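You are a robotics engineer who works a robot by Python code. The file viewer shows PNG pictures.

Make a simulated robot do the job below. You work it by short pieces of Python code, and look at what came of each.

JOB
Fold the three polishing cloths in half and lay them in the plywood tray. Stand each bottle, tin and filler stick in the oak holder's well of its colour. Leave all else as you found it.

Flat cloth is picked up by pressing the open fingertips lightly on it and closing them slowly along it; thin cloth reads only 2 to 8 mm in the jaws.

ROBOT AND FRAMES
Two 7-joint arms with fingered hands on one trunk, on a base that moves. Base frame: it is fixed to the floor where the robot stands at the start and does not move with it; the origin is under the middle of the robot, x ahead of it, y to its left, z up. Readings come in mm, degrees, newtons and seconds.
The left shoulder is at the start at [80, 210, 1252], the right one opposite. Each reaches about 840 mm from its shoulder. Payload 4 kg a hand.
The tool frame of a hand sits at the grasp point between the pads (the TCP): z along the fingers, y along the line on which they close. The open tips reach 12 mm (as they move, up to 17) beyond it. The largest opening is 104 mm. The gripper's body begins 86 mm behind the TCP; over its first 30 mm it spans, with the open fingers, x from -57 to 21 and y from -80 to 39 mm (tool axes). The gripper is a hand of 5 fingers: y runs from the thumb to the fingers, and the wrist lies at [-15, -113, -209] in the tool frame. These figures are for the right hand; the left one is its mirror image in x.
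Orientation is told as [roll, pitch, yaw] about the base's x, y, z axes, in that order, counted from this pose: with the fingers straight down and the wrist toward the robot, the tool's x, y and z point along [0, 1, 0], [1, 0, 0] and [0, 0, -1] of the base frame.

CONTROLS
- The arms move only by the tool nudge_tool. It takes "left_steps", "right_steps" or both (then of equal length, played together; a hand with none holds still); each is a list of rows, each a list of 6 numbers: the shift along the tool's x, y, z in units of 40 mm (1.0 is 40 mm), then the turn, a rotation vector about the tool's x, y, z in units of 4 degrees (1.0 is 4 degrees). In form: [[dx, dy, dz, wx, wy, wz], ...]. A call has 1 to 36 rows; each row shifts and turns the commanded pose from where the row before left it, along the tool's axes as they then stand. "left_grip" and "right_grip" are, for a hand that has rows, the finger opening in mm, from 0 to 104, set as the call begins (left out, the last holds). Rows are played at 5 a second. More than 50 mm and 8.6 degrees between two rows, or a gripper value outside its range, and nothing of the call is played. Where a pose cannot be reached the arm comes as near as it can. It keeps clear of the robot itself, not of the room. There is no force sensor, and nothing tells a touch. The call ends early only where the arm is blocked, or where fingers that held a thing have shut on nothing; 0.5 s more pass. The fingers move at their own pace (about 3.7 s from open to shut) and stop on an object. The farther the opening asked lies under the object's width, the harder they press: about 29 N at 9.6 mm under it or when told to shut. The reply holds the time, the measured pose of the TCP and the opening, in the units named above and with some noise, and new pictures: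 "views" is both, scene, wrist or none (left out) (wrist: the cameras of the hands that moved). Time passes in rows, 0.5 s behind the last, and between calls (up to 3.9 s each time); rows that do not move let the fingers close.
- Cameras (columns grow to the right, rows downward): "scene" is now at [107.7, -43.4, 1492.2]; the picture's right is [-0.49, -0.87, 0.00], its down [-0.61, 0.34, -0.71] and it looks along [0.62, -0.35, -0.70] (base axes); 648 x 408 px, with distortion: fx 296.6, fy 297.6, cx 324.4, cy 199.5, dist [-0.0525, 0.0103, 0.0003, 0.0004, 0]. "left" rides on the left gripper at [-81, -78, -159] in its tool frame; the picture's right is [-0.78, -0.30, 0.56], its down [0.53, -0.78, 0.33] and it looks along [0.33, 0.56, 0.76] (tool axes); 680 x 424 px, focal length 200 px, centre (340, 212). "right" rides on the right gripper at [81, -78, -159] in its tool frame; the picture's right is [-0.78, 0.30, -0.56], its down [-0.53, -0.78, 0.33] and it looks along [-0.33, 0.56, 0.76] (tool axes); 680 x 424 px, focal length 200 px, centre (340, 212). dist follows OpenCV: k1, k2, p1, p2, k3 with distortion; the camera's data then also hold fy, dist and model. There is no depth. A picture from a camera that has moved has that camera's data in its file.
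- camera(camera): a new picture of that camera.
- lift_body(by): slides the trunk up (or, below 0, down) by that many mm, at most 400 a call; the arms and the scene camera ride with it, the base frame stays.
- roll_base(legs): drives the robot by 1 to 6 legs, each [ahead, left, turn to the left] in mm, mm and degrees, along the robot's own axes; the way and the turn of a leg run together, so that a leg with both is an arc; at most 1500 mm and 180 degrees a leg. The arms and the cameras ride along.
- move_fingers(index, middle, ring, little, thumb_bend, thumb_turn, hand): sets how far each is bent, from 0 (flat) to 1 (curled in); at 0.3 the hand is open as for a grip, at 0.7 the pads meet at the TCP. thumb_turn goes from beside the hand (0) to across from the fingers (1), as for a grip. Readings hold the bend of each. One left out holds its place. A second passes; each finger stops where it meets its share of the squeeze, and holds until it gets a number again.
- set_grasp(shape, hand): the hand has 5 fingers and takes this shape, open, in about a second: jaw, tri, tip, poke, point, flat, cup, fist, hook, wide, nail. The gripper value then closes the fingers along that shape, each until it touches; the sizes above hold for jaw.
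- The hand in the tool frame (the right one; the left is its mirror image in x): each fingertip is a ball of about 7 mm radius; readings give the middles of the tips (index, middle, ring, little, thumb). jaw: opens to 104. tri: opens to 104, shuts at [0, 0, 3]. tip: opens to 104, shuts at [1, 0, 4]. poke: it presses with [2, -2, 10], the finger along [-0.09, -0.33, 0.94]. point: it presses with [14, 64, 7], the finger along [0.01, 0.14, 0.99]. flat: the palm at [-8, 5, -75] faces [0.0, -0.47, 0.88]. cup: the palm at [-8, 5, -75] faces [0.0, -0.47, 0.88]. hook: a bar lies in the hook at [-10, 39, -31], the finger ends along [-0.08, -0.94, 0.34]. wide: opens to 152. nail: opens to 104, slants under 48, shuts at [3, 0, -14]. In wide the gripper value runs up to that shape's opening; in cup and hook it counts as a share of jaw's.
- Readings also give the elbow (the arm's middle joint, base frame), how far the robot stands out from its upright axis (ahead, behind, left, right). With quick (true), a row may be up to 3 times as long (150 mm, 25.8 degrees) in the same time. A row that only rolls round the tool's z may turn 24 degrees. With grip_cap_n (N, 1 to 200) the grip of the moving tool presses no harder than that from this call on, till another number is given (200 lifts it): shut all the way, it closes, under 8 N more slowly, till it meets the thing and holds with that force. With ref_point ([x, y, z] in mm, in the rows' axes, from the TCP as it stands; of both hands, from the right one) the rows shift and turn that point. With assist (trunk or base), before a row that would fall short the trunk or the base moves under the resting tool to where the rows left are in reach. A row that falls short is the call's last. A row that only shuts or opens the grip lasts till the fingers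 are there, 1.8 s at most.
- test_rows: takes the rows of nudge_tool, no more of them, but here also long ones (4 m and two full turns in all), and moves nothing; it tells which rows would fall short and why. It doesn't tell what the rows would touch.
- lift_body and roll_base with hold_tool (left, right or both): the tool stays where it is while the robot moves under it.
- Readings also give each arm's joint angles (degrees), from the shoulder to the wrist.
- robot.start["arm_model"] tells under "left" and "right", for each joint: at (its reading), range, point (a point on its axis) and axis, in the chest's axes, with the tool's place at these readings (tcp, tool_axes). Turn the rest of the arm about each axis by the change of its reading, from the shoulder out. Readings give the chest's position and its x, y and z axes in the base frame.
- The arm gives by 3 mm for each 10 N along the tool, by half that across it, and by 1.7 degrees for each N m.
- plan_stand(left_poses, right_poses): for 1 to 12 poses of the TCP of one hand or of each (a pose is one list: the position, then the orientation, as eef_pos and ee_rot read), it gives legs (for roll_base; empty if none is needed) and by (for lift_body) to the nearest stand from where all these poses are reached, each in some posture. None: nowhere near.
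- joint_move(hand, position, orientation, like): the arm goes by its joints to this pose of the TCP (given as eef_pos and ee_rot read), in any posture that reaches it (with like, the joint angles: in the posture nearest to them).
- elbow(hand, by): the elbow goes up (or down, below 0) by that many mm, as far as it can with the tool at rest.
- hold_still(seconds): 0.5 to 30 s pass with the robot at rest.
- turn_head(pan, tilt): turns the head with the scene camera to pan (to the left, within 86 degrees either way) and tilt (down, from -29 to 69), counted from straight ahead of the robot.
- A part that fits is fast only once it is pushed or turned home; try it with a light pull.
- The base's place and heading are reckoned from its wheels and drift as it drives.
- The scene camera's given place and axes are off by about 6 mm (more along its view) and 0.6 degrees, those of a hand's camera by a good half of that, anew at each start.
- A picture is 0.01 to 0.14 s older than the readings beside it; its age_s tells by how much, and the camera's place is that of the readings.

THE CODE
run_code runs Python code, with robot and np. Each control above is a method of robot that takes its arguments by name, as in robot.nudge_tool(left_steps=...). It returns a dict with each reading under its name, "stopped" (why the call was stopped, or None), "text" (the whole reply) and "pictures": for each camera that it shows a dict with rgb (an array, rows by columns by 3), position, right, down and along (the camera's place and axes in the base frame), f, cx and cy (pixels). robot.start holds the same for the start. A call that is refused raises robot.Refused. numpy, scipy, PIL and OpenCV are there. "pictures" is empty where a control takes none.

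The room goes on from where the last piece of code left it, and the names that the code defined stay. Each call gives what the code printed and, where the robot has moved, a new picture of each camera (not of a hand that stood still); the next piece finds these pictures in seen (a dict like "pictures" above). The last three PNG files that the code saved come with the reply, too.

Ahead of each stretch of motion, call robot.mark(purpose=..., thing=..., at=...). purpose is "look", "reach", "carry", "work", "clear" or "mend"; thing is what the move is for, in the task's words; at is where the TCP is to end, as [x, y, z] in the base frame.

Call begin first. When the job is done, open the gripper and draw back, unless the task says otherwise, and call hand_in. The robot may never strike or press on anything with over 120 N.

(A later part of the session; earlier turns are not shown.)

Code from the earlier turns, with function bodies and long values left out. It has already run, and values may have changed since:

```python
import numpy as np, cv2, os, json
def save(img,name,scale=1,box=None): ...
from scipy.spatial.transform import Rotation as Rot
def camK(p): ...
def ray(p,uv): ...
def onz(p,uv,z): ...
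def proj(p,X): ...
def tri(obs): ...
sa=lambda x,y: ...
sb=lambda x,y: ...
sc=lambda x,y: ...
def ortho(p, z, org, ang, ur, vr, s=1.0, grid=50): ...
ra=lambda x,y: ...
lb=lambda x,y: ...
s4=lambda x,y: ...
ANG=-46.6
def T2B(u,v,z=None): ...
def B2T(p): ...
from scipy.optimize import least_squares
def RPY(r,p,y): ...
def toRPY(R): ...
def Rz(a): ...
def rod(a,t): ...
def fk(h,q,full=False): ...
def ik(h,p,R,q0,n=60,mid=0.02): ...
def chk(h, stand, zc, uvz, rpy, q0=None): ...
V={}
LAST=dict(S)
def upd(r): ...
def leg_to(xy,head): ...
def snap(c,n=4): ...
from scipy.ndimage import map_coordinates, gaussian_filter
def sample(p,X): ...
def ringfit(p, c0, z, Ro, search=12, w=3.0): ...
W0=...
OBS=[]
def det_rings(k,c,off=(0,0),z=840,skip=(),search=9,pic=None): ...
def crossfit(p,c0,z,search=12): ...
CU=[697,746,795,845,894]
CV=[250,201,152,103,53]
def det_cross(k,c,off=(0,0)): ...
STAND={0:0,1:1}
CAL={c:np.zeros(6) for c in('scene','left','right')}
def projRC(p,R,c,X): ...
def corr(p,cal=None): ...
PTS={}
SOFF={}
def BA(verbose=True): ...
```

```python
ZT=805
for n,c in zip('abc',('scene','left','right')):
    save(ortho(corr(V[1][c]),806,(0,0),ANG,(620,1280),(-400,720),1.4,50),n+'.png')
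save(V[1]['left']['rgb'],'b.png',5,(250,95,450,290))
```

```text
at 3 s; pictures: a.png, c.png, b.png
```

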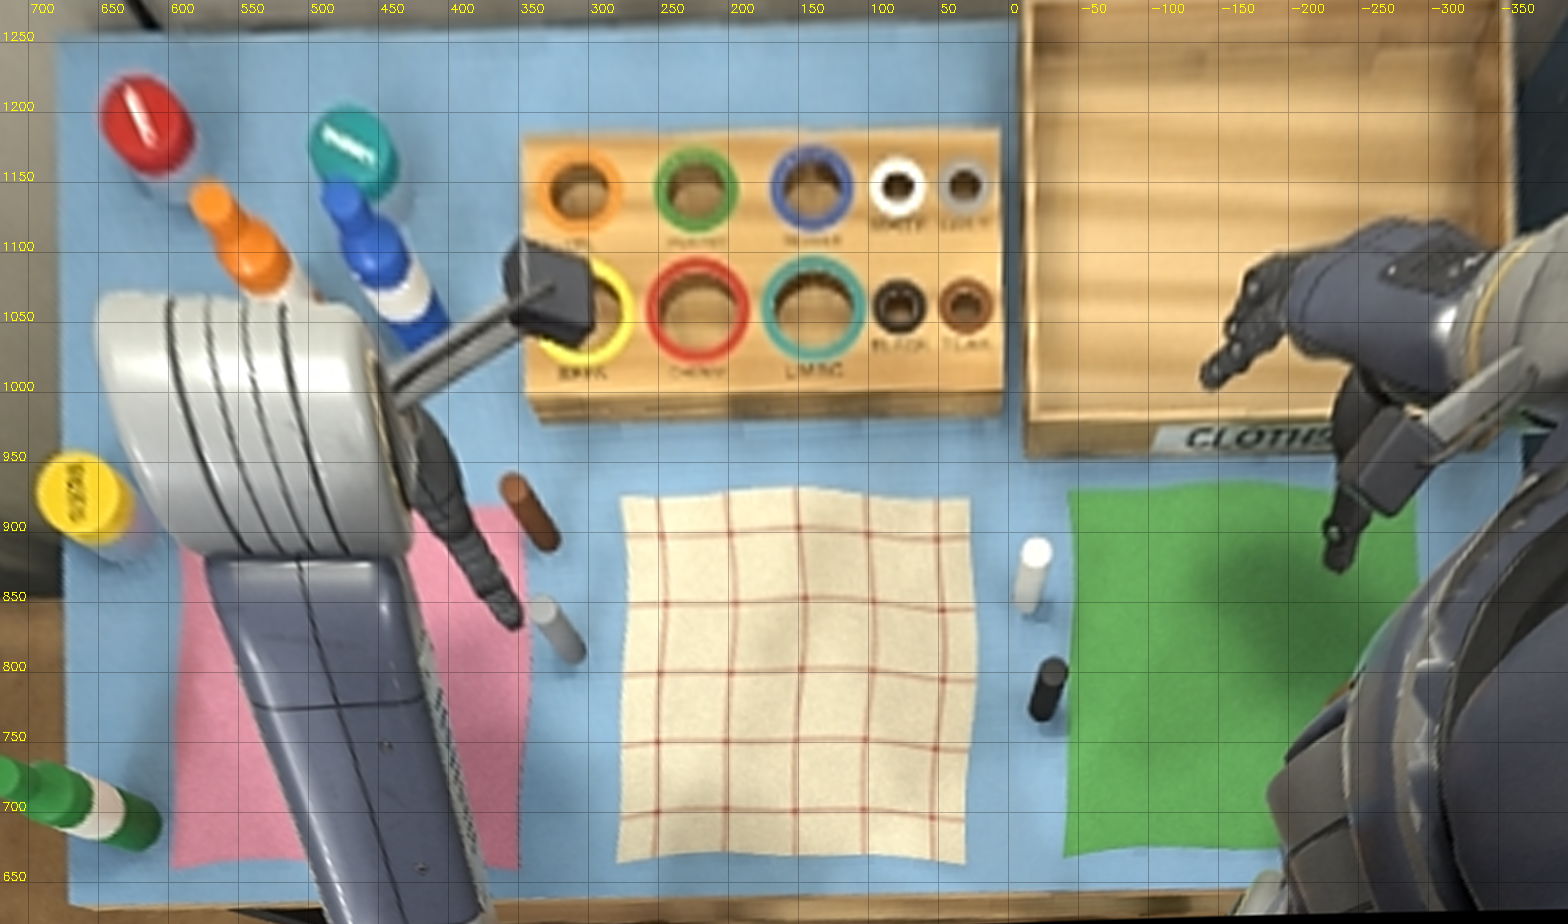

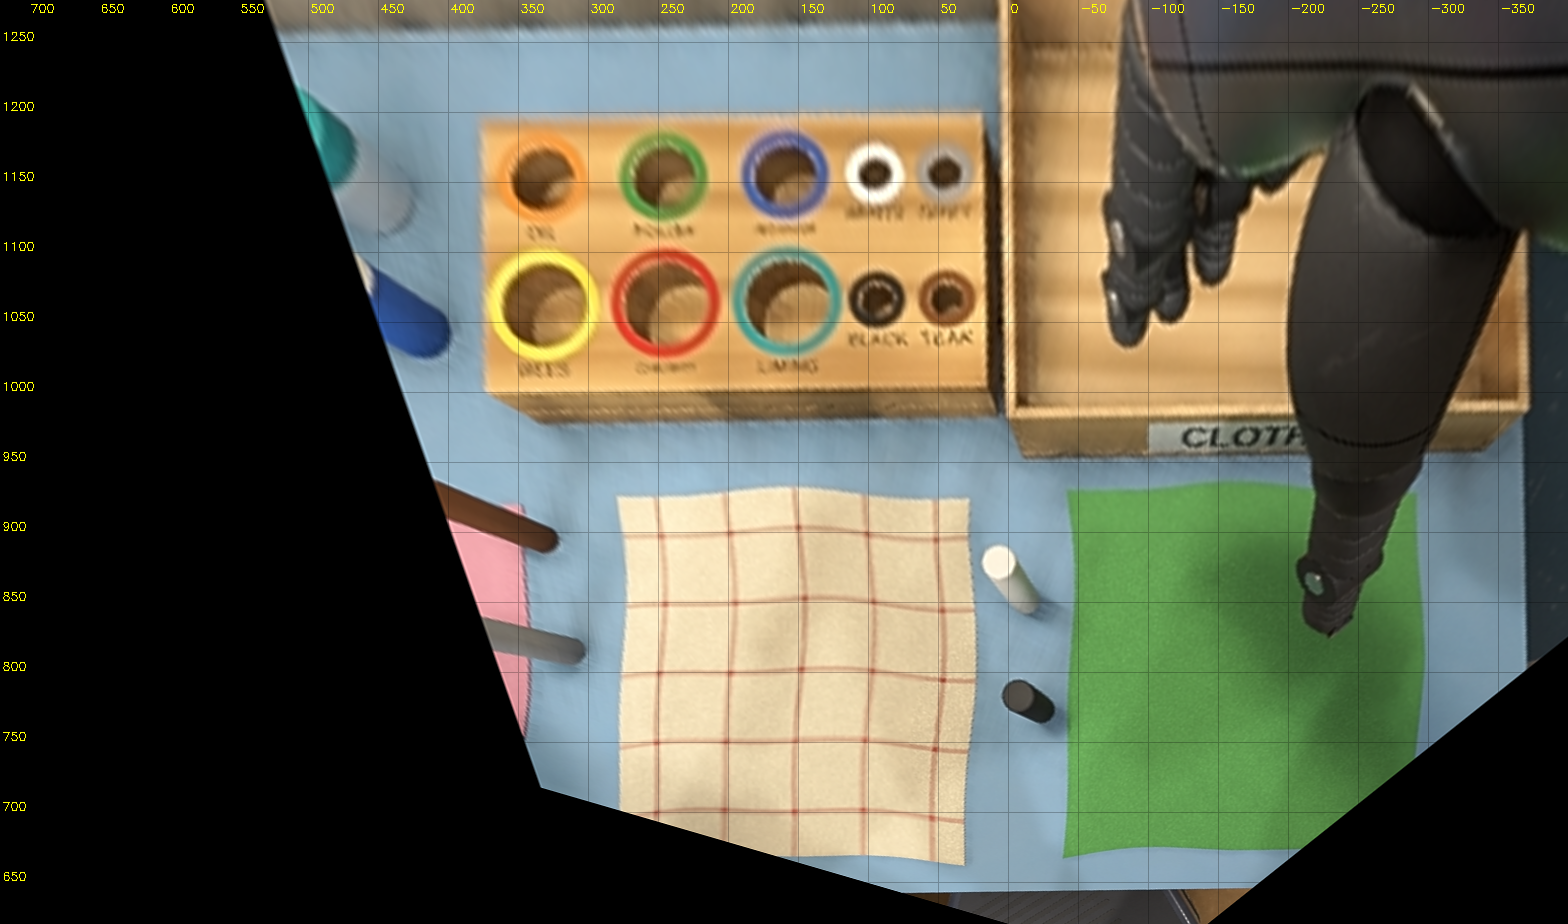

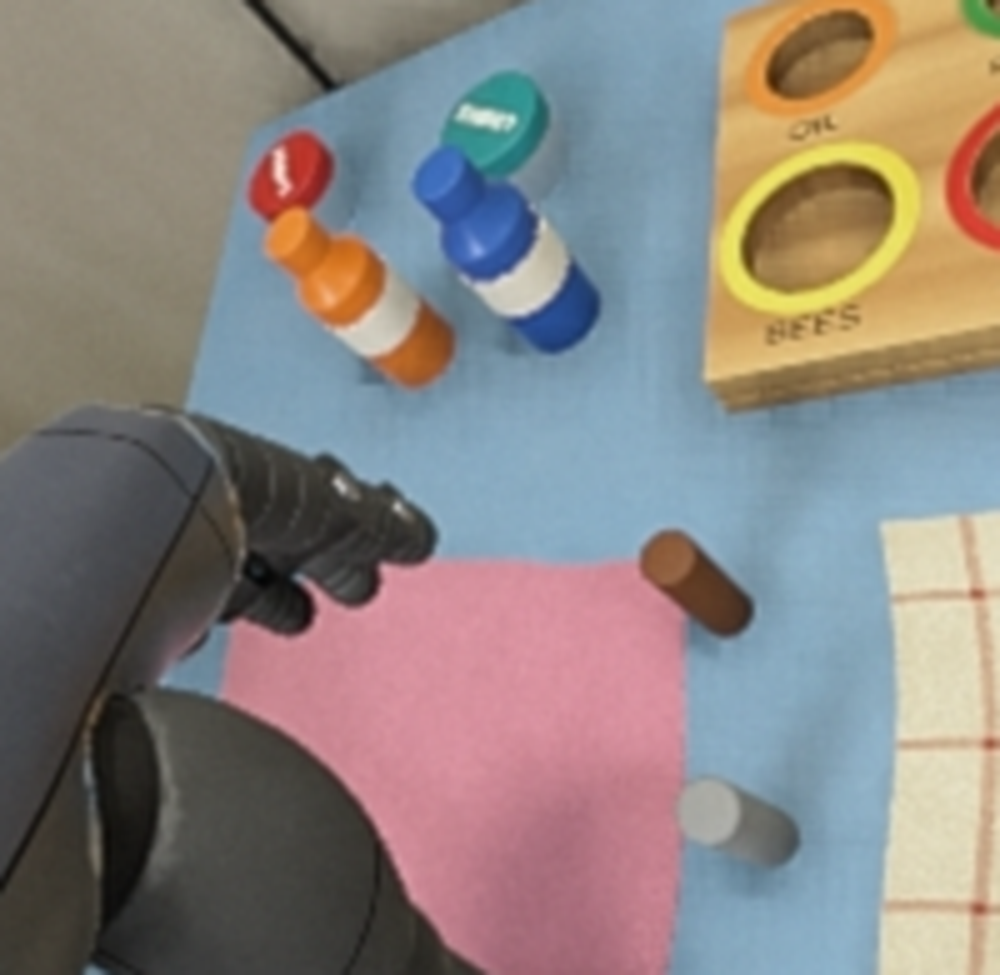

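```python
from scipy.interpolate import PchipInterpolator, CubicSpline
from scipy.spatial.transform import Slerp
CMD={}
def meas(h): return np.array(LAST[h+'_eef_pos'],float),RPY(*LAST[h+'_ee_rot'])
def resync(hs=('left','right')):
    for h in hs: CMD[h]=meas(h)
resync()
def TP(u,v,z,r=0,p=0,y=0):  # pose given in bench axes
    return T2B(u,v,z),Rz(ANG)@RPY(r,p,y)
def showT(P): return np.r_[B2T(P[0]),toRPY(Rz(-ANG)@P[1])]
def curve(poses,blend=40):
    # polyline through poses with rounded corners; returns dense poses and cumulative 'length'
    Ps=[p for p,_ in poses]; Rs=[R for _,R in poses]; Rref=Rs[0]
    Y=np.array([np.r_[p,np.degrees(Rot.from_matrix(R@Rref.T).as_rotvec())*5.5] for p,R in zip(Ps,Rs)])
    nrm=lambda d:max(np.linalg.norm(d[:3]),np.linalg.norm(d[3:]),1e-9)
    bl=blend if np.ndim(blend) else [blend]*(len(Y)-2)
    out=[Y[0]]
    for i in range(1,len(Y)-1):
        a=Y[i-1]-Y[i];b=Y[i+1]-Y[i]; ka=min(bl[i-1]/nrm(a),.5 if i>1 else .9);kb=min(bl[i-1]/nrm(b),.5 if i<len(Y)-2 else .9)
        A=Y[i]+a*ka;B=Y[i]+b*kb
        for t in np.linspace(0,1,12): out.append((1-t)**2*A+2*t*(1-t)*Y[i]+t*t*B)
    out.append(Y[-1]); out=np.array(out); s=np.r_[0,np.cumsum([nrm(d) for d in np.diff(out,axis=0)])]
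    return out,s,Rref
def prof(L,vmax,acc,v0=0,v1=0):
    # row fractions for a trapezoid speed profile (mm per row)
    s=np.linspace(0,L,400); v=np.minimum(np.minimum(vmax,np.sqrt(v0**2+2*acc*(s+.15))),np.sqrt(v1**2+2*acc*(L-s+.15)))
    t=np.r_[0,np.cumsum(np.diff(s)/(.5*(v[1:]+v[:-1])))]; n=max(1,int(np.ceil(t[-1]-1e-6)))
    return np.interp(np.linspace(0,t[-1],n+1)[1:],t,s)/L
def plan(way,vmax=42,acc=14,blend=40,start=None,v0=0,v1=0):
    start=start or CMD
    cs={h:curve([start[h]]+list(w),blend) for h,w in way.items()}
    fr=prof(max(c[1][-1] for c in cs.values()),vmax,acc,v0,v1); out={}
    for h,(Y,s,Rref) in cs.items():
        Z=np.array([np.interp(fr*s[-1],s,Y[:,k]) for k in range(6)]).T
        out[h]=[(z[:3],Rot.from_rotvec(np.radians(z[3:]/5.5)).as_matrix()@Rref) for z in Z]
    return out
def cat(*pls): return {h:sum([pl[h] for pl in pls],[]) for h in pls[0]}
def ends(pl): return {h:v[-1] for h,v in pl.items()}
def hold(st,n): return {h:[P]*n for h,P in st.items()}
def rows(h,seq,start=None):
    p,R=start or CMD[h]; out=[]
    for q,Q in seq:
        out.append([*map(float,R.T@(q-p)/40),*map(float,np.degrees(Rot.from_matrix(R.T@Q).as_rotvec())/4)]); p,R=q,Q
    return out
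def test(pl,show=True):
    r=robot.test_rows(**{h+'_steps':rows(h,s) for h,s in pl.items()})
    t='\n'.join(l for l in r['text'].split('\n') if 'fingertips at' not in l)
    if show: print(len(list(pl.values())[0]),'rows:',t)
    return 'every row is in reach' in r['text']
def status(hs=('left','right')):
    for h in hs:
        m=meas(h); print(h,'at',showT(m),'err',Rz(-ANG)@(m[0]-CMD[h][0]),np.degrees(Rot.from_matrix(Rz(-ANG)@m[1]@CMD[h][1].T@Rz(ANG)).as_rotvec()),'w',LAST[h+'_grip_width'],'q',LAST[h+'_joint angles'])
        print('   tips',LAST[h+'_fingertips'],'bend',LAST[h+'_bend'],'elbow',B2T(LAST[h+'_elbow']))
    print('t',LAST['t'],'chest',B2T(LAST['chest position']),'stopped',LAST.get('stopped'))
def go(pl,grip={},quiet=False,**kw):
    a={h+'_steps':rows(h,s) for h,s in pl.items()}
    for h,g in grip.items(): a[h+'_grip']=g
    r=upd(robot.nudge_tool(**a,**kw))
    for h,s in pl.items(): CMD[h]=s[-1]
    if r['stopped']: print('STOPPED',r['text'])
    if not quiet: status(list(pl))
    return r
def mark(purpose,thing,P): robot.mark(purpose=purpose,thing=thing,at=[float(x) for x in (P[0] if isinstance(P,tuple) else P)])
status()
for rho in (0,5,10,13):
  for sp in (150,165,180,200,220):
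    pl=plan({'left':[TP(792,480+sp/2,940,-rho),TP(792,480+sp/2,820,-rho)],'right':[TP(792,480-sp/2,940,rho),TP(792,480-sp/2,820,rho)]})
    print(rho,sp,end=' ');test(pl)
print(TP(0,0,0,10)[1].T@T2B(0,1,0))
```

```text
left at [803.5 313.2 985.6   0.1   0.1  31.1] err [0. 0. 0.] [ 0.  0. -0.] w 103.7 q [-27.9, 32.2, -6.0, 98.2, -16.6, -98.1, 26.7]
   tips [[-6.1, 57.8, 2.3], [10.2, 59.4, 4.0], [27.8, 60.4, -0.2], [43.4, 56.8, -19.5], [-0.2, -59.0, 2.0]] bend [0.3, 0.3, 0.3, 0.3, 0.3, 0.97] elbow [480.8 285.8 987. ]
right at [ 836.9 -127.5  978.3    0.1    0.1   31.2] err [0. 0. 0.] [ 0. -0. -0.] w 103.7 q [100.0, 13.7, -41.0, 127.1, 42.4, -108.6, -33.6]
   tips [[5.7, 57.7, 2.5], [-11.2, 59.2, 4.1], [-27.7, 59.1, -0.3], [-43.6, 56.5, -19.3], [0.1, -59.3, 2.3]] bend [0.3, 0.3, 0.3, 0.3, 0.3, 0.97] elbow [ 563.5 -142.   957. ]
t 3.0 chest [ 380.9   54.5 1251.5] stopped None
0 150 18 rows: every row is in reach
0 165 18 rows: every row is in reach
0 180 18 rows: every row is in reach
0 200 18 rows: every row is in reach
0 220 18 rows: every row is in reach
5 150 18 rows: every row is in reach
5 165 18 rows: every row is in reach
5 180 18 rows: every row is in reach
5 200 18 rows: every row is in reach
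5 220 18 rows: every row is in reach
10 150 18 rows: every row is in reach
10 165 18 rows: every row is in reach
10 180 18 rows: every row is in reach
10 200 18 rows: every row is in reach
10 220 18 rows: every row is in reach
13 150 18 rows: every row is in reach
13 165 18 rows: every row is in reach
13 180 18 rows: every row is in reach
13 200 18 rows: every row is in reach
13 220 18 rows: every row is in reach
[1.  0.  0.2]
at 3 s; pictures: scene
```

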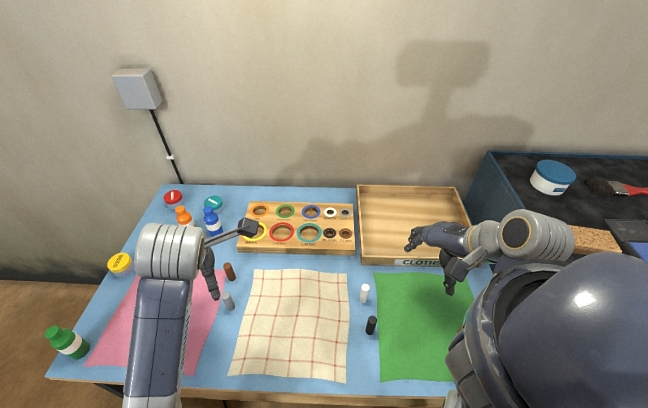

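```python
for rho in (0,):
  for sp in (0,40,80,100,120,135):
    pl=plan({'left':[TP(792,480+sp/2,940,-rho),TP(792,480+sp/2,820,-rho)],'right':[TP(792,480-sp/2,940,rho),TP(792,480-sp/2,820,rho)]})
    print(rho,sp,end=' ');test(pl)
p=corr(V[1]['scene']); im=cv2.resize(p['rgb'],None,fx=8,fy=8,interpolation=cv2.INTER_CUBIC)
for h,sx in(('left',-1),('right',1)):
    P,R=meas(h)
    for t,col in [([81*sx,-78,-159],(255,0,0)),([101*sx,-78,-159],(0,255,0)),([81*sx,-98,-159],(0,0,255)),([0,0,0],(255,255,0)),([-15*sx,-113,-209],(255,0,255))]+[(t,(0,255,255)) for t in LAST[h+'_fingertips']]:
        uv=(proj(p,P+R@t)[0]+.5)*8-.5; cv2.circle(im,tuple(int(x) for x in uv),5,col,-1)
save(im,'a.png',1,(130*8,200*8,280*8,320*8)); save(im,'b.png',1,(390*8,195*8,590*8,310*8))
```

```text
0 0 20 rows: right hand would fall short: row 16, 17, 18, 19 (row 16: the arm would meet the other arm; short by 24.0 mm and 1.0 degrees; the last pose is in reach with the trunk moved by -150.0 mm; with assist the robot looks for a place from which the rows are in reach)
0 40 20 rows: right hand would fall short: row 17, 18, 19 (row 17: the arm would meet the other arm; short by 10.0 mm and 0.0 degrees; the last pose is in reach with the trunk moved by -150.0 mm; with assist the robot looks for a place from which the rows are in reach)
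0 80 19 rows: every row is in reach
0 100 19 rows: every row is in reach
0 120 19 rows: every row is in reach
0 135 19 rows: every row is in reach
at 3 s; pictures: scene, a.png, b.png
```

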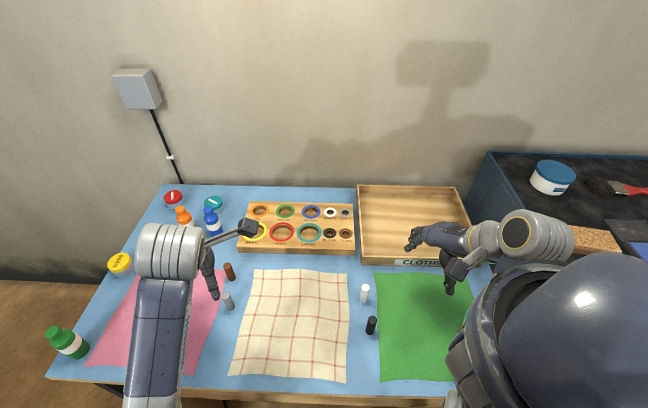

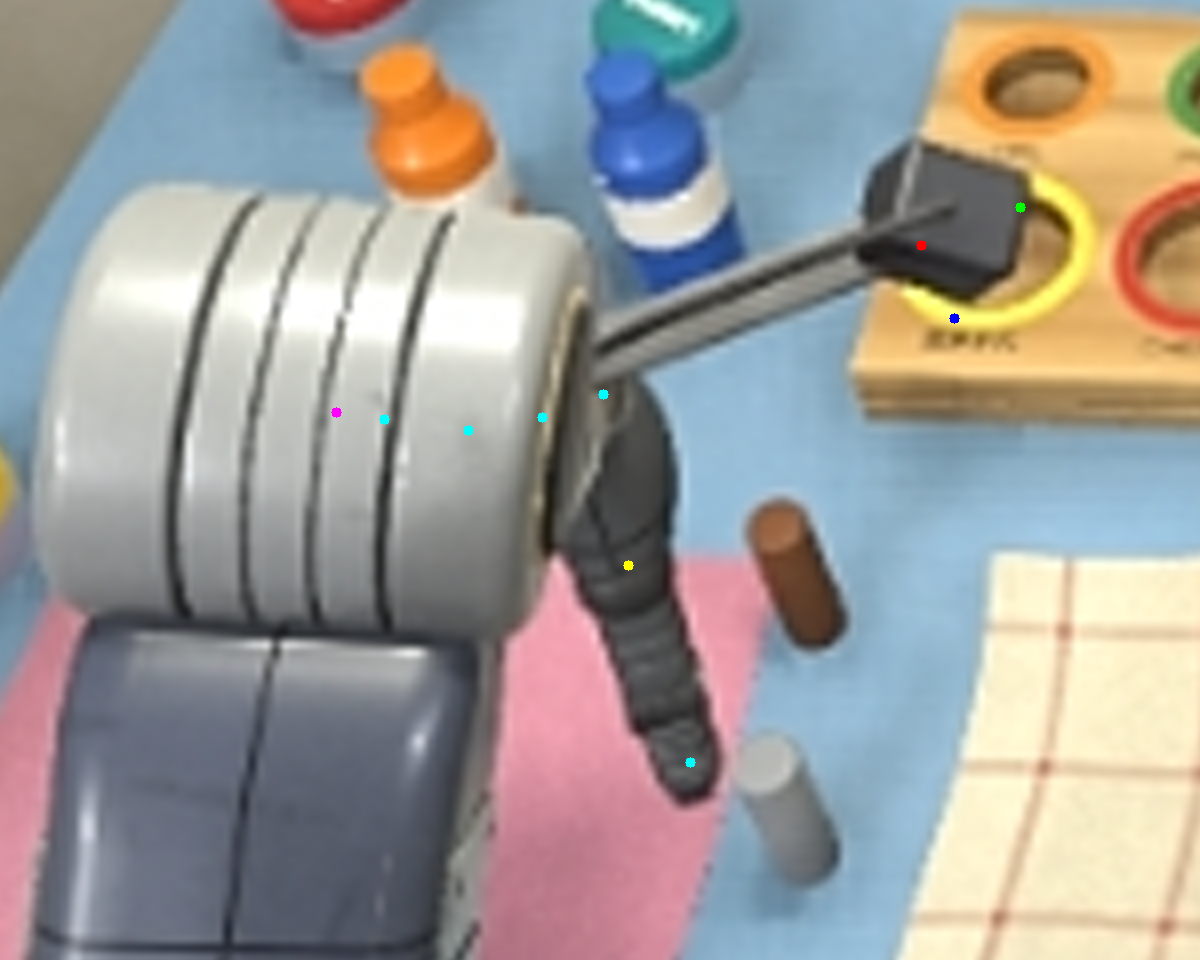

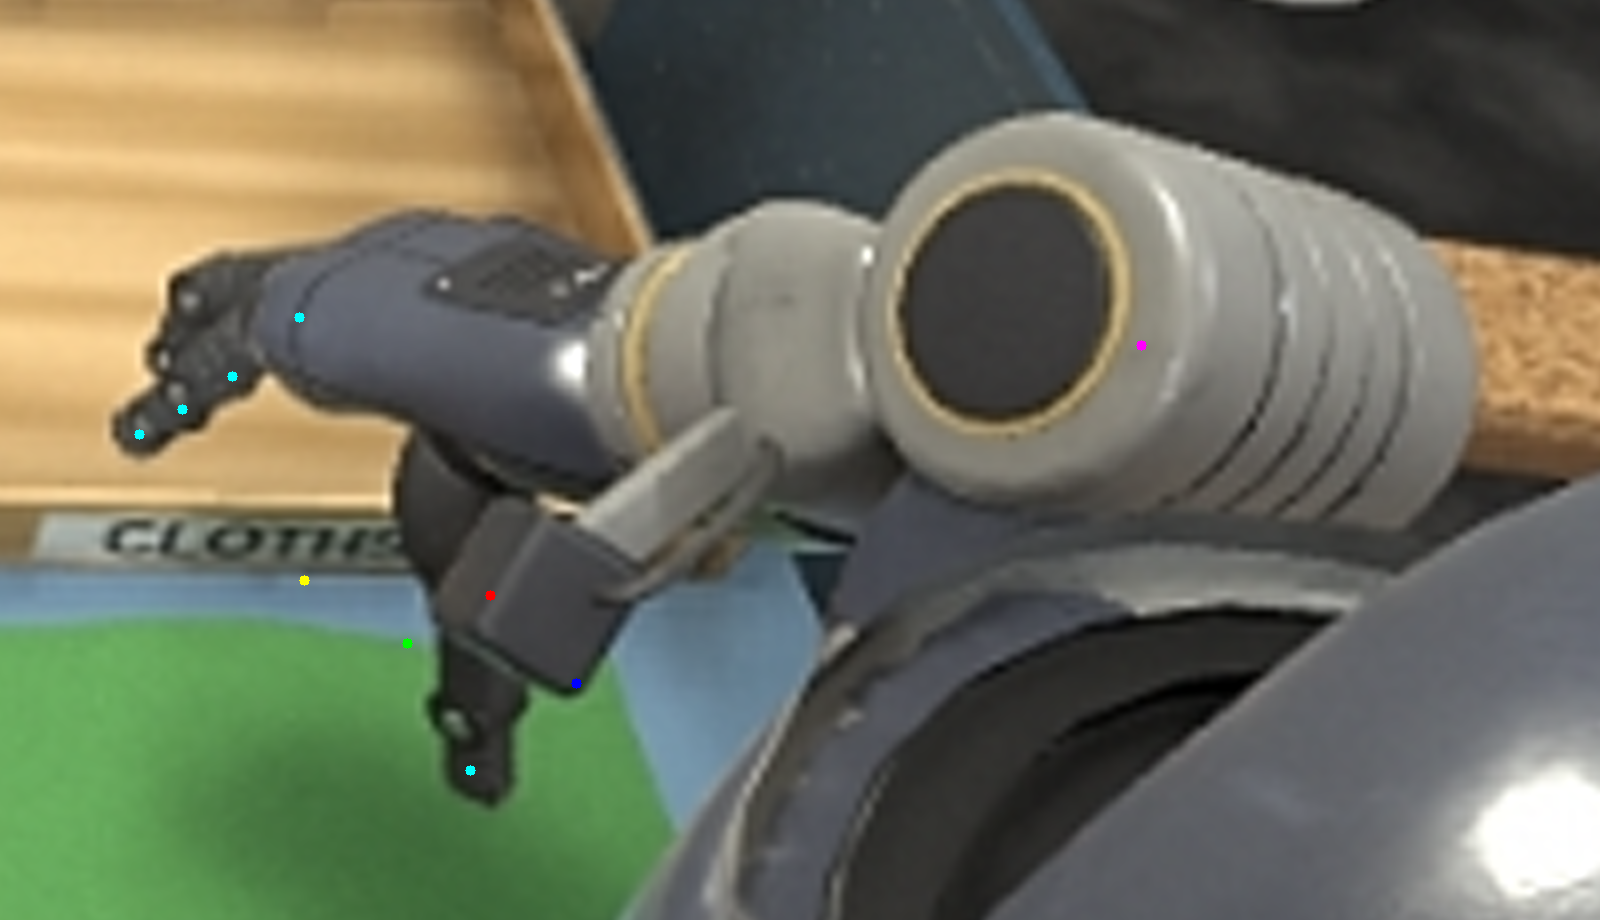

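```python
RHO=8;PIT=-1.5;YW=0.5
def pair(u,vl,vr,z,pit=PIT,rho=RHO,yw=YW,du=0):
    return {'left':TP(u-du,vl,z,-rho,pit,yw),'right':TP(u+du,vr,z,rho,pit,yw)}
def ways(*prs): return {h:[p[h] for p in prs] for h in prs[0]}
pl=plan(ways(pair(792,563,398,950),pair(792,563,398,865)),blend=60)
if test(pl):
    mark('reach','pink polishing cloth',TP(792,480,820))
    r=go(pl,{'left':60,'right':60})
    V[2]={c:snap(c) for c in('scene','left','right')};STAND[2]=1
```

```text
17 rows: every row is in reach
left at [790.7 563.1 865.7  -8.1  -1.4   0.6] err [-1.3  0.1  0.7] [-0.1  0.1  0.1] w 60.9 q [8.5, 39.1, 9.7, 59.7, 27.1, -77.1, -46.3]
   tips [[-5.8, 37.0, 3.6], [11.2, 37.3, 3.8], [26.9, 37.7, 0.8], [43.0, 39.2, -12.1], [-0.7, -37.6, 2.3]] bend [0.47, 0.47, 0.47, 0.47, 0.46, 1.0] elbow [ 474.5  383.9 1006. ]
right at [790.8 398.6 865.9   7.9  -1.4   0.7] err [-1.2  0.6  0.9] [-0.1  0.1  0.2] w 60.9 q [-17.1, 44.2, -51.7, 64.7, -5.5, -89.2, 94.1]
   tips [[6.3, 36.4, 4.1], [-10.8, 37.0, 4.2], [-27.2, 37.3, 0.0], [-43.3, 40.0, -11.8], [-0.5, -37.9, 3.0]] bend [0.47, 0.47, 0.47, 0.47, 0.47, 1.0] elbow [ 700.2   54.9 1028. ]
t 7.6 chest [ 381.    57.2 1251.3] stopped None
at 8 s; pictures: scene, right, left
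```

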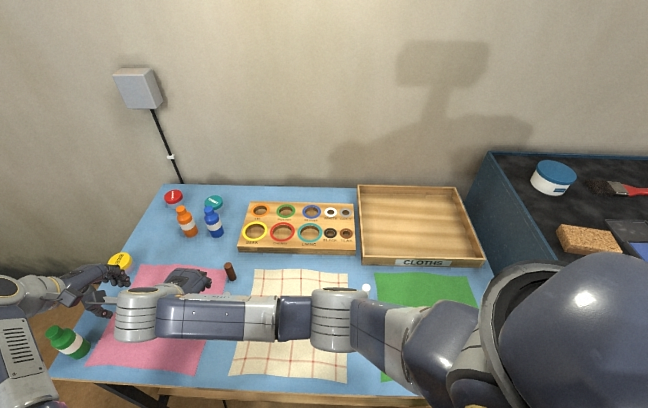

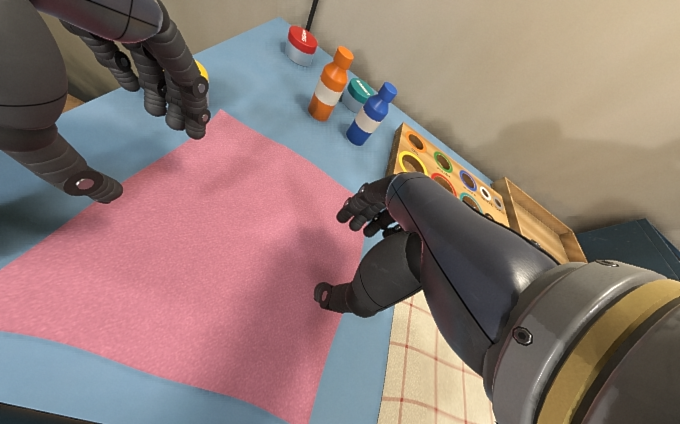

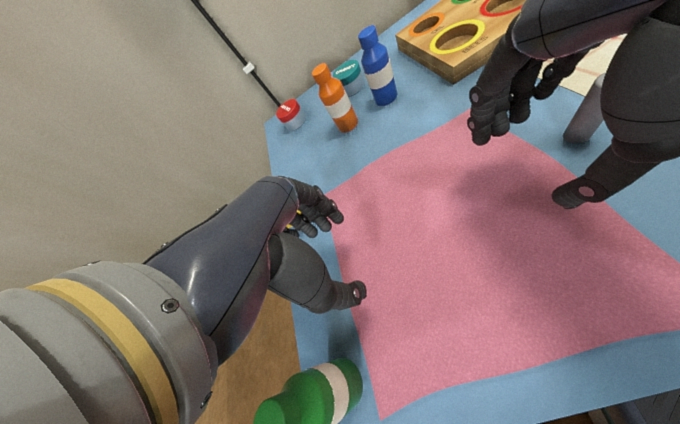

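```python
for n,(u,v,R) in list(W0.items()):
    if 'w_'+n in PTS: t=B2T(PTS['w_'+n]); W0[n]=(t[0],t[1],R*1.017)
W0['orange']=(1117.5,296.5,28.5)
def det_rings(k,c,off=(0,0),z=833.7,skip=(),search=4.5,raw=False,quiet=False):
    p=corr(V[k][c]); out={}
    for n,(u,v,R) in W0.items():
        if n in skip: continue
        f=ringfit(p,T2B(u+off[0],v+off[1]),z,R,search)
        if f is None: continue
        ok=f[2]<0.8 and abs(f[1]-R)<1.3 and f[3]>=40
        if not quiet: print(k,c,n,B2T(f[0])[:2]-[u,v],round(f[1]-R,1),round(f[2],2),f[3],'' if ok else 'REJ')
        if ok: out[n]=f[0] if raw else proj(p,f[0])[0]
    return out
d2={c:det_rings(2,c) for c in('scene','left','right')}
for n,c in zip('ab',('left','right')):
    save(ortho(corr(V[2][c]),806,(0,0),ANG,(620,1000),(150,700),2.5,50),n+'.png')
save(ortho(corr(V[2]['scene']),806,(0,0),ANG,(620,1000),(150,700),2.5,50),'c.png')
```

```text
2 scene orange [0.3 0. ] 0.7 1.11 47 REJ
2 scene green [0.7 0.3] 0.8 0.57 48 
2 scene blue [0.4 0.1] 0.3 0.33 48 
2 scene white [0.5 0.2] 1.1 0.31 48 
2 scene grey [0.2 0.2] 0.3 0.52 45 
2 scene yellow [-0.  -0.6] 0.5 0.59 45 
2 scene red [-0.2 -0.1] 0.2 0.62 45 
2 scene teal [0.3 0.2] 0.4 0.37 45 
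2 scene black [0.6 0. ] -0.0 0.21 48 
2 scene brown [ 0.2 -0.3] 0.3 0.38 48 
2 left orange [-1.   3.7] 0.9 0.79 48 
code10:17: RuntimeWarning: Mean of empty slice
  sc=np.linalg.norm(np.nanmean(d,1),axis=-1)-0.5*np.nanmean(np.linalg.norm(a-np.nanmean(a,1,keepdims=True),axis=-1),1)
2 left yellow [-1.7  3.3] 0.1 0.32 47 
2 right orange [0.5 3.2] 1.1 1.21 46 REJ
2 right green [0.9 3.4] 0.0 0.59 48 
2 right blue [0.3 3.4] -0.3 0.56 48 
2 right white [0.3 3. ] 0.6 0.55 48 
2 right grey [-0.2  3.3] -0.8 1.0 47 REJ
2 right yellow [0.  2.4] 0.7 0.43 31 REJ
2 right red [-0.4  3.6] -0.3 0.72 25 REJ
at 8 s; pictures: a.png, b.png, c.png
```

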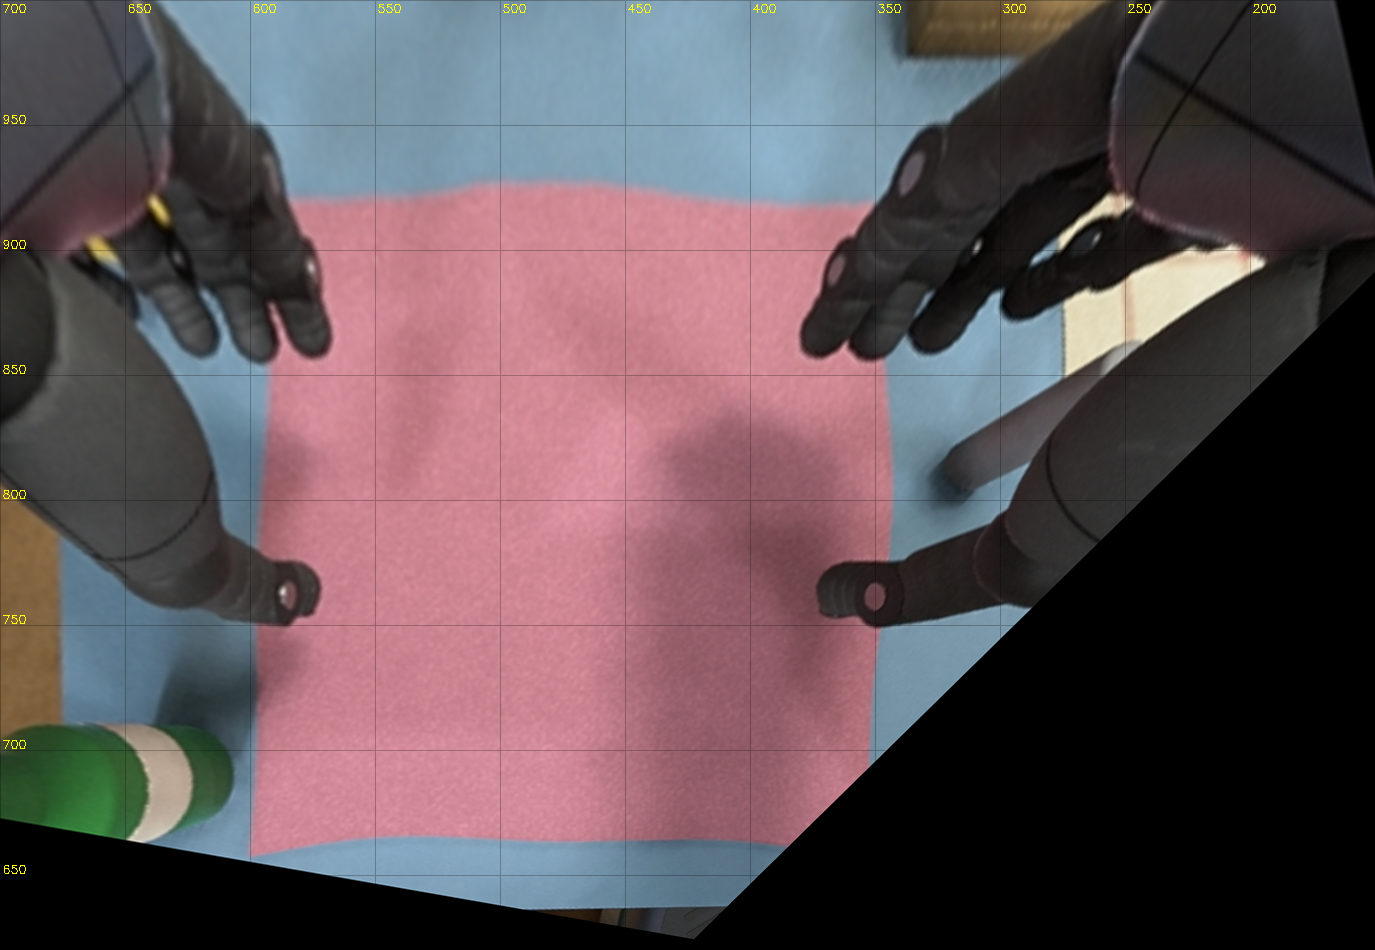

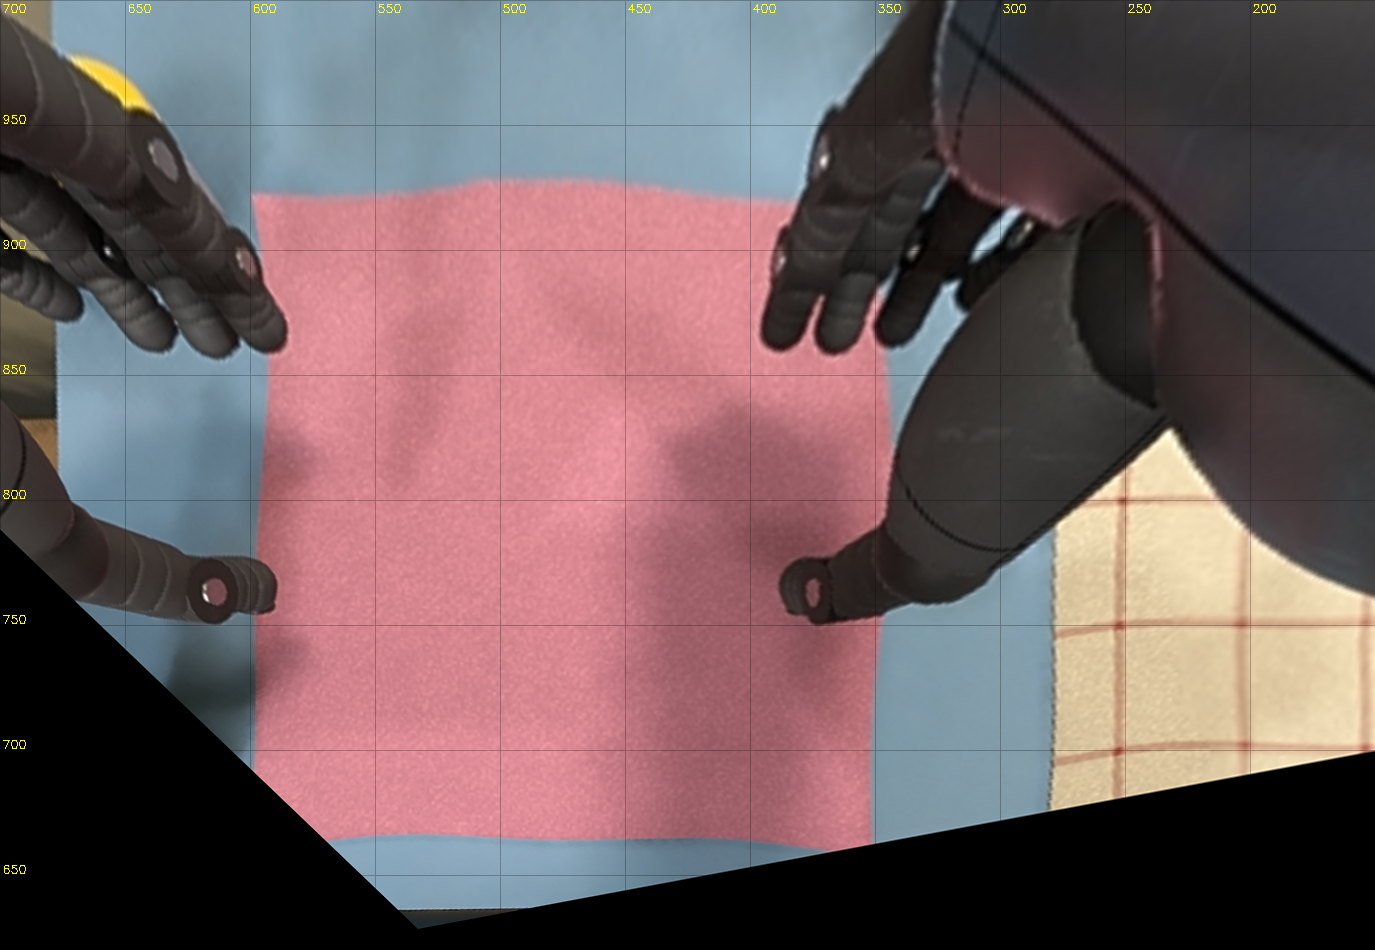

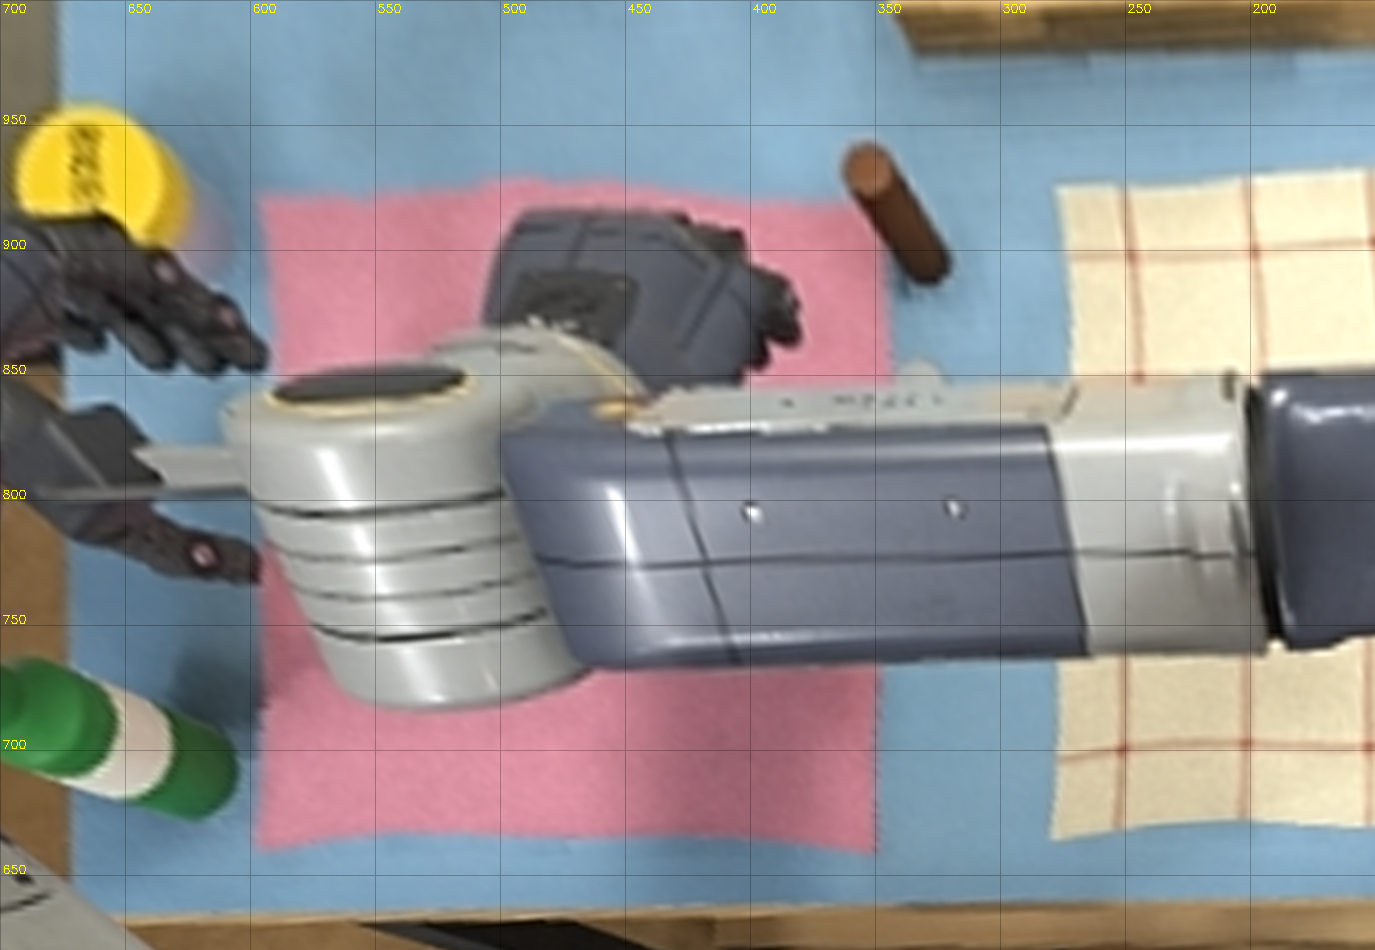

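```python
import warnings; warnings.filterwarnings('ignore')
for c,d in d2.items():
    for n,uv in d.items(): OBS.append((2,c,'w_'+n,uv,.3))
def add_cross(k,c,names,off=(0,0)):
    p=corr(V[k][c])
    for n in names:
        f=crossfit(p,PTS[n]+T2B(*off,0),806.4,7)
        if f is not None: print(k,c,n,B2T(f[0]-PTS[n]),round(f[1],3)); OBS.append((k,c,n,proj(p,f[0])[0],.3))
add_cross(2,'right',['x00','x01','x10','x11','x20'])
add_cross(2,'scene',['x00','x01','x02','x40','x41','x42','x43','x44'])
def corner(k,c,name,u,v,z=806.4,sig=.6):
    p=corr(V[k][c]); OBS.append((k,c,name,proj(p,T2B(u,v,z))[0],sig))
o2=lambda x,y:(1000-y/2.5,700-x/2.5)
corner(2,'left','pNL',*o2(250,856)); corner(2,'scene','pNL',*o2(258,852))
corner(2,'right','pFL',*o2(251,193)); corner(2,'scene','pFL',*o2(260,198))
OBS[:]=[o for o in OBS if not(o[0]==0 and o[2] in PTS and np.linalg.norm(proj(corr(V[0][o[1]]),(PTS[o[2]]-T2B(1000,150,0))@Rz(SOFF[0][2]).T+T2B(1000,150,0)+[*SOFF[0][:2],0])[0]-o[3])>1)]
BA()
```

```text
2 right x10 [-0.1  2.5 -0.2] 0.084
2 right x11 [0.  2.7 0.1] 0.061
2 right x20 [0.2 2.6 0.1] 0.074
2 scene x00 [0.3 0.1 0. ] 0.055
2 scene x01 [ 0.6  0.4 -0.6] 0.051
2 scene x02 [ 0.3  0.1 -0. ] 0.058
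2 scene x40 [ 0.5 -0.1  0. ] 0.039
2 scene x41 [ 0.2 -0.1  0.1] 0.045
2 scene x42 [-0.1 -0.   0.2] 0.064
2 scene x43 [0.7 0.5 0. ] 0.047
2 scene x44 [ 1. -0. -0.] 0.046
scene [-0.38  0.29  0.56  2.91 -0.61 -2.27] [0.12 0.12 0.12 2.19 2.11 2.42]
left [-0.08 -0.14 -0.1  -1.29 -0.56 -0.67] [0.12 0.15 0.11 1.49 1.46 1.88]
right [-0.08 -0.23 -0.08 -0.67 -0.01  4.27] [0.11 0.09 0.1  1.48 1.58 1.89]
stand 0 [-1.38  6.04  0.12]
well z 831.6792983456057 cloth z 804.3162336023804 sd [1.3 1.2 2. ]
(0, 'left') 5 0.05 0.07
(0, 'right') 21 0.1 0.49
(0, 'scene') 31 0.09 0.23
(1, 'left') 26 0.05 0.13
(1, 'right') 32 0.04 0.14
(1, 'scene') 33 0.05 0.22
(2, 'left') 2 0.05 0.07
(2, 'right') 7 0.05 0.12
(2, 'scene') 19 0.08 0.19
pFL [919.2 596.3 810.1]
pNL [659.  600.7 805.1]
w_black [1040.1   78.7  831.7]
w_blue [1122.6  138.9  831.7]
w_brown [1040.9   32.8  831.7]
w_green [1121.7  218.9  831.7]
w_grey [1123.4   34.   831.7]
w_red [1038.2  217.6  831.7]
w_teal [1039.2  137.6  831.7]
w_white [1123.    80.   831.7]
w_yellow [1037.3  297.8  831.7]
at 8 s; pictures: none, as the robot has not moved
```

```python
pl=plan(ways(pair(794,564,399,813.5)),vmax=20,acc=5)
r=go(pl)
```

```text
left at [793.  564.7 813.8  -8.1  -1.4   0.6] err [-1.   0.7  0.3] [-0.1  0.1  0.1] w 60.9 q [8.7, 38.3, 10.1, 50.9, 28.5, -68.9, -51.5]
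   tips [[-5.8, 37.0, 3.6], [11.2, 37.3, 3.8], [26.9, 37.7, 0.8], [43.0, 39.2, -12.1], [-0.7, -37.6, 2.3]] bend [0.47, 0.47, 0.47, 0.47, 0.46, 1.0] elbow [ 471.1  381.7 1004. ]
right at [793.1 399.6 814.8   7.8  -1.4   0.7] err [-0.9  0.6  1.3] [-0.2  0.1  0.2] w 60.9 q [-18.3, 42.4, -53.5, 56.8, -6.2, -81.3, 98.1]
   tips [[6.3, 36.4, 4.1], [-10.8, 37.0, 4.2], [-27.2, 37.3, 0.0], [-43.3, 40.0, -11.8], [-0.5, -37.9, 3.0]] bend [0.47, 0.47, 0.47, 0.47, 0.47, 1.0] elbow [ 693.9   52.6 1022. ]
t 9.3 chest [ 380.9   57.3 1251.9] stopped None
at 9 s; pictures: scene, right, left
```

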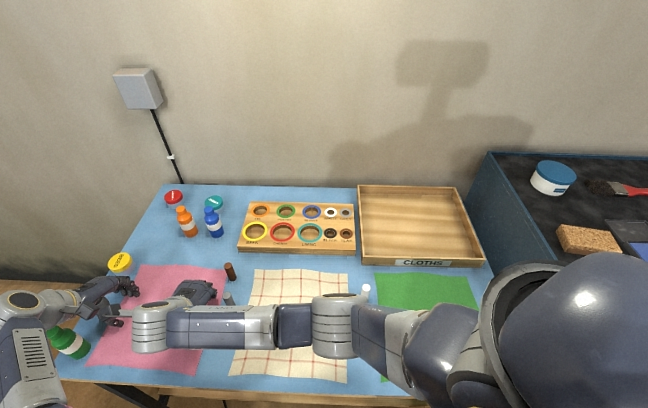

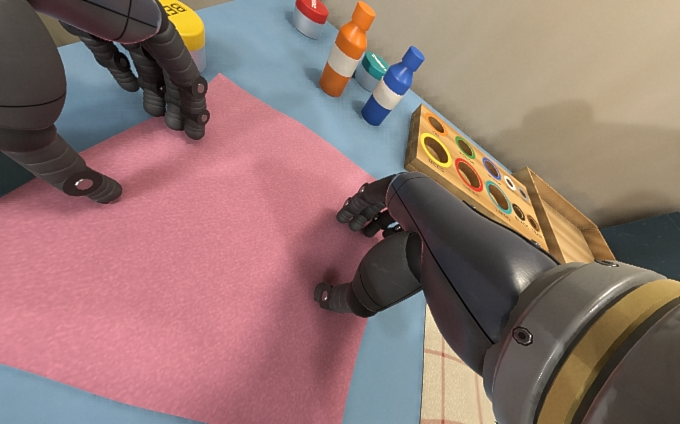

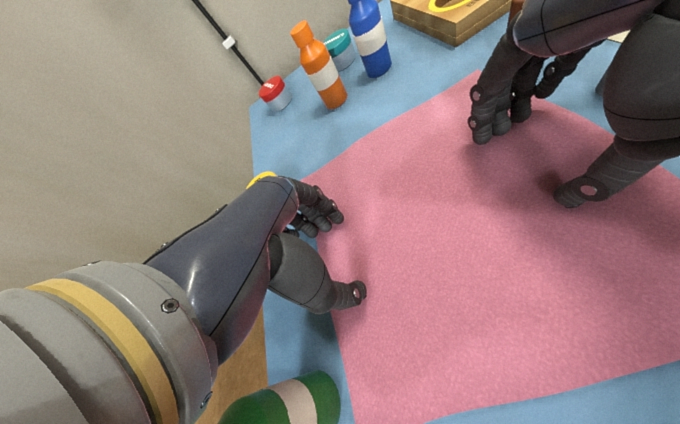

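```python
V[3]={c:snap(c,6) for c in('left','right')};STAND[3]=1
def ncc_height(p1,p2,ur,vr,zs):
    out=[]
    for z in zs:
        a=ortho(p1,z,(0,0),ANG,ur,vr,1.5,0).astype(np.float32).mean(2); b=ortho(p2,z,(0,0),ANG,ur,vr,1.5,0).astype(np.float32).mean(2)
        a=gaussian_filter(a,1)-gaussian_filter(a,5); b=gaussian_filter(b,1)-gaussian_filter(b,5)
        m=cv2.matchTemplate(a,b[8:-8,8:-8],cv2.TM_CCOEFF_NORMED); i=np.unravel_index(m.argmax(),m.shape)
        out.append((z,round(float(m.max()),3),round((i[0]-8)/1.5,1),round((i[1]-8)/1.5,1)))
    return out
zs=np.arange(790,812,2.)
for a,b in [((2,'left'),(3,'left')),((2,'right'),(3,'right')),((3,'left'),(3,'right'))]:
    print(a,b,ncc_height(corr(V[a[0]][a[1]]),corr(V[b[0]][b[1]]),(700,900),(425,540),zs))
for c in('left','right'):
    for n,uv in det_rings(3,c,z=831.7,search=6).items(): OBS.append((3,c,'w_'+n,uv,.3))
add_cross(3,'right',['x00','x01','x10','x11'])
BA(False)
```

```text
(2, 'left') (3, 'left') [(np.float64(790.0), 0.595, np.float64(0.7), np.float64(-0.7)), (np.float64(792.0), 0.634, np.float64(0.7), np.float64(-0.7)), (np.float64(794.0), 0.674, np.float64(0.7), np.float64(0.0)), (np.float64(796.0), 0.702, np.float64(0.7), np.float64(0.0)), (np.float64(798.0), 0.732, np.float64(0.0), np.float64(0.0)), (np.float64(800.0), 0.769, np.float64(0.0), np.float64(0.0)), (np.float64(802.0), 0.782, np.float64(0.0), np.float64(0.0)), (np.float64(804.0), 0.769, np.float64(0.0), np.float64(0.0)), (np.float64(806.0), 0.73, np.float64(0.0), np.float64(0.0)), (np.float64(808.0), 0.713, np.float64(-0.7), np.float64(0.0)), (np.float64(810.0), 0.673, np.float64(-0.7), np.float64(0.7))]
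(2, 'right') (3, 'right') [(np.float64(790.0), 0.577, np.float64(1.3), np.float64(0.7)), (np.float64(792.0), 0.637, np.float64(0.7), np.float64(0.7)), (np.float64(794.0), 0.691, np.float64(0.7), np.float64(0.7)), (np.float64(796.0), 0.735, np.float64(0.7), np.float64(0.0)), (np.float64(798.0), 0.765, np.float64(0.7), np.float64(0.0)), (np.float64(800.0), 0.822, np.float64(0.0), np.float64(0.0)), (np.float64(802.0), 0.86, np.float64(0.0), np.float64(0.0)), (np.float64(804.0), 0.859, np.float64(0.0), np.float64(0.0)), (np.float64(806.0), 0.826, np.float64(-0.7), np.float64(0.0)), (np.float64(808.0), 0.825, np.float64(-0.7), np.float64(0.0)), (np.float64(810.0), 0.78, np.float64(-0.7), np.float64(0.0))]
(3, 'left') (3, 'right') [(np.float64(790.0), 0.875, np.float64(0.0), np.float64(3.3)), (np.float64(792.0), 0.87, np.float64(0.0), np.float64(2.7)), (np.float64(794.0), 0.857, np.float64(0.0), np.float64(2.0)), (np.float64(796.0), 0.857, np.float64(0.0), np.float64(2.0)), (np.float64(798.0), 0.876, np.float64(0.0), np.float64(1.3)), (np.float64(800.0), 0.885, np.float64(0.0), np.float64(0.7)), (np.float64(802.0), 0.887, np.float64(0.0), np.float64(0.0)), (np.float64(804.0), 0.88, np.float64(0.0), np.float64(-0.7)), (np.float64(806.0), 0.864, np.float64(0.0), np.float64(-1.3)), (np.float64(808.0), 0.859, np.float64(0.0), np.float64(-1.3)), (np.float64(810.0), 0.877, np.float64(0.0), np.float64(-2.0))]
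3 right orange [3.  1.9] 0.6 1.14 45 REJ
3 right green [3.  2.3] 0.0 0.57 48 
3 right blue [2.6 1.9] -0.5 0.77 47 
3 right white [2.3 1.4] 0.2 0.55 48 
3 right grey [1.9 0.9] 0.0 1.2 48 REJ
3 right yellow [2.5 1.7] 0.5 0.4 48 
3 right red [1.7 2.1] -0.0 0.39 48 
3 right teal [1.6 1.9] 0.1 0.79 48 
3 right black [2.3 1.3] -0.4 0.44 48 
3 right brown [2.  1.2] -0.6 0.57 48 
3 right x10 [-0.7  2.3  1.8] 0.082
3 right x11 [ 6.6 -6.8  2.2] 0.026
scene [-0.39  0.29  0.57  2.87 -0.52 -1.98] [0.12 0.12 0.12 2.18 2.09 2.32]
left [-0.08 -0.14 -0.09 -1.16 -0.59 -0.53] [0.11 0.15 0.11 1.46 1.43 1.85]
right [-0.07 -0.24 -0.07 -0.71 -0.18  4.44] [0.1  0.08 0.09 1.46 1.54 1.84]
stand 0 [-1.39  6.13  0.11]
well z 831.5947274827781 cloth z 804.2349919765406 sd [1.2 1.2 1.9]
(0, 'left') 5 0.07 0.08
(0, 'right') 21 0.1 0.5
(0, 'scene') 31 0.1 0.23
(1, 'left') 26 0.06 0.14
(1, 'right') 32 0.05 0.14
(1, 'scene') 33 0.05 0.22
(2, 'left') 2 0.06 0.07
(2, 'right') 7 0.05 0.1
(2, 'scene') 19 0.08 0.18
(3, 'right') 10 0.08 7.61
at 9 s; pictures: none, as the robot has not moved
```

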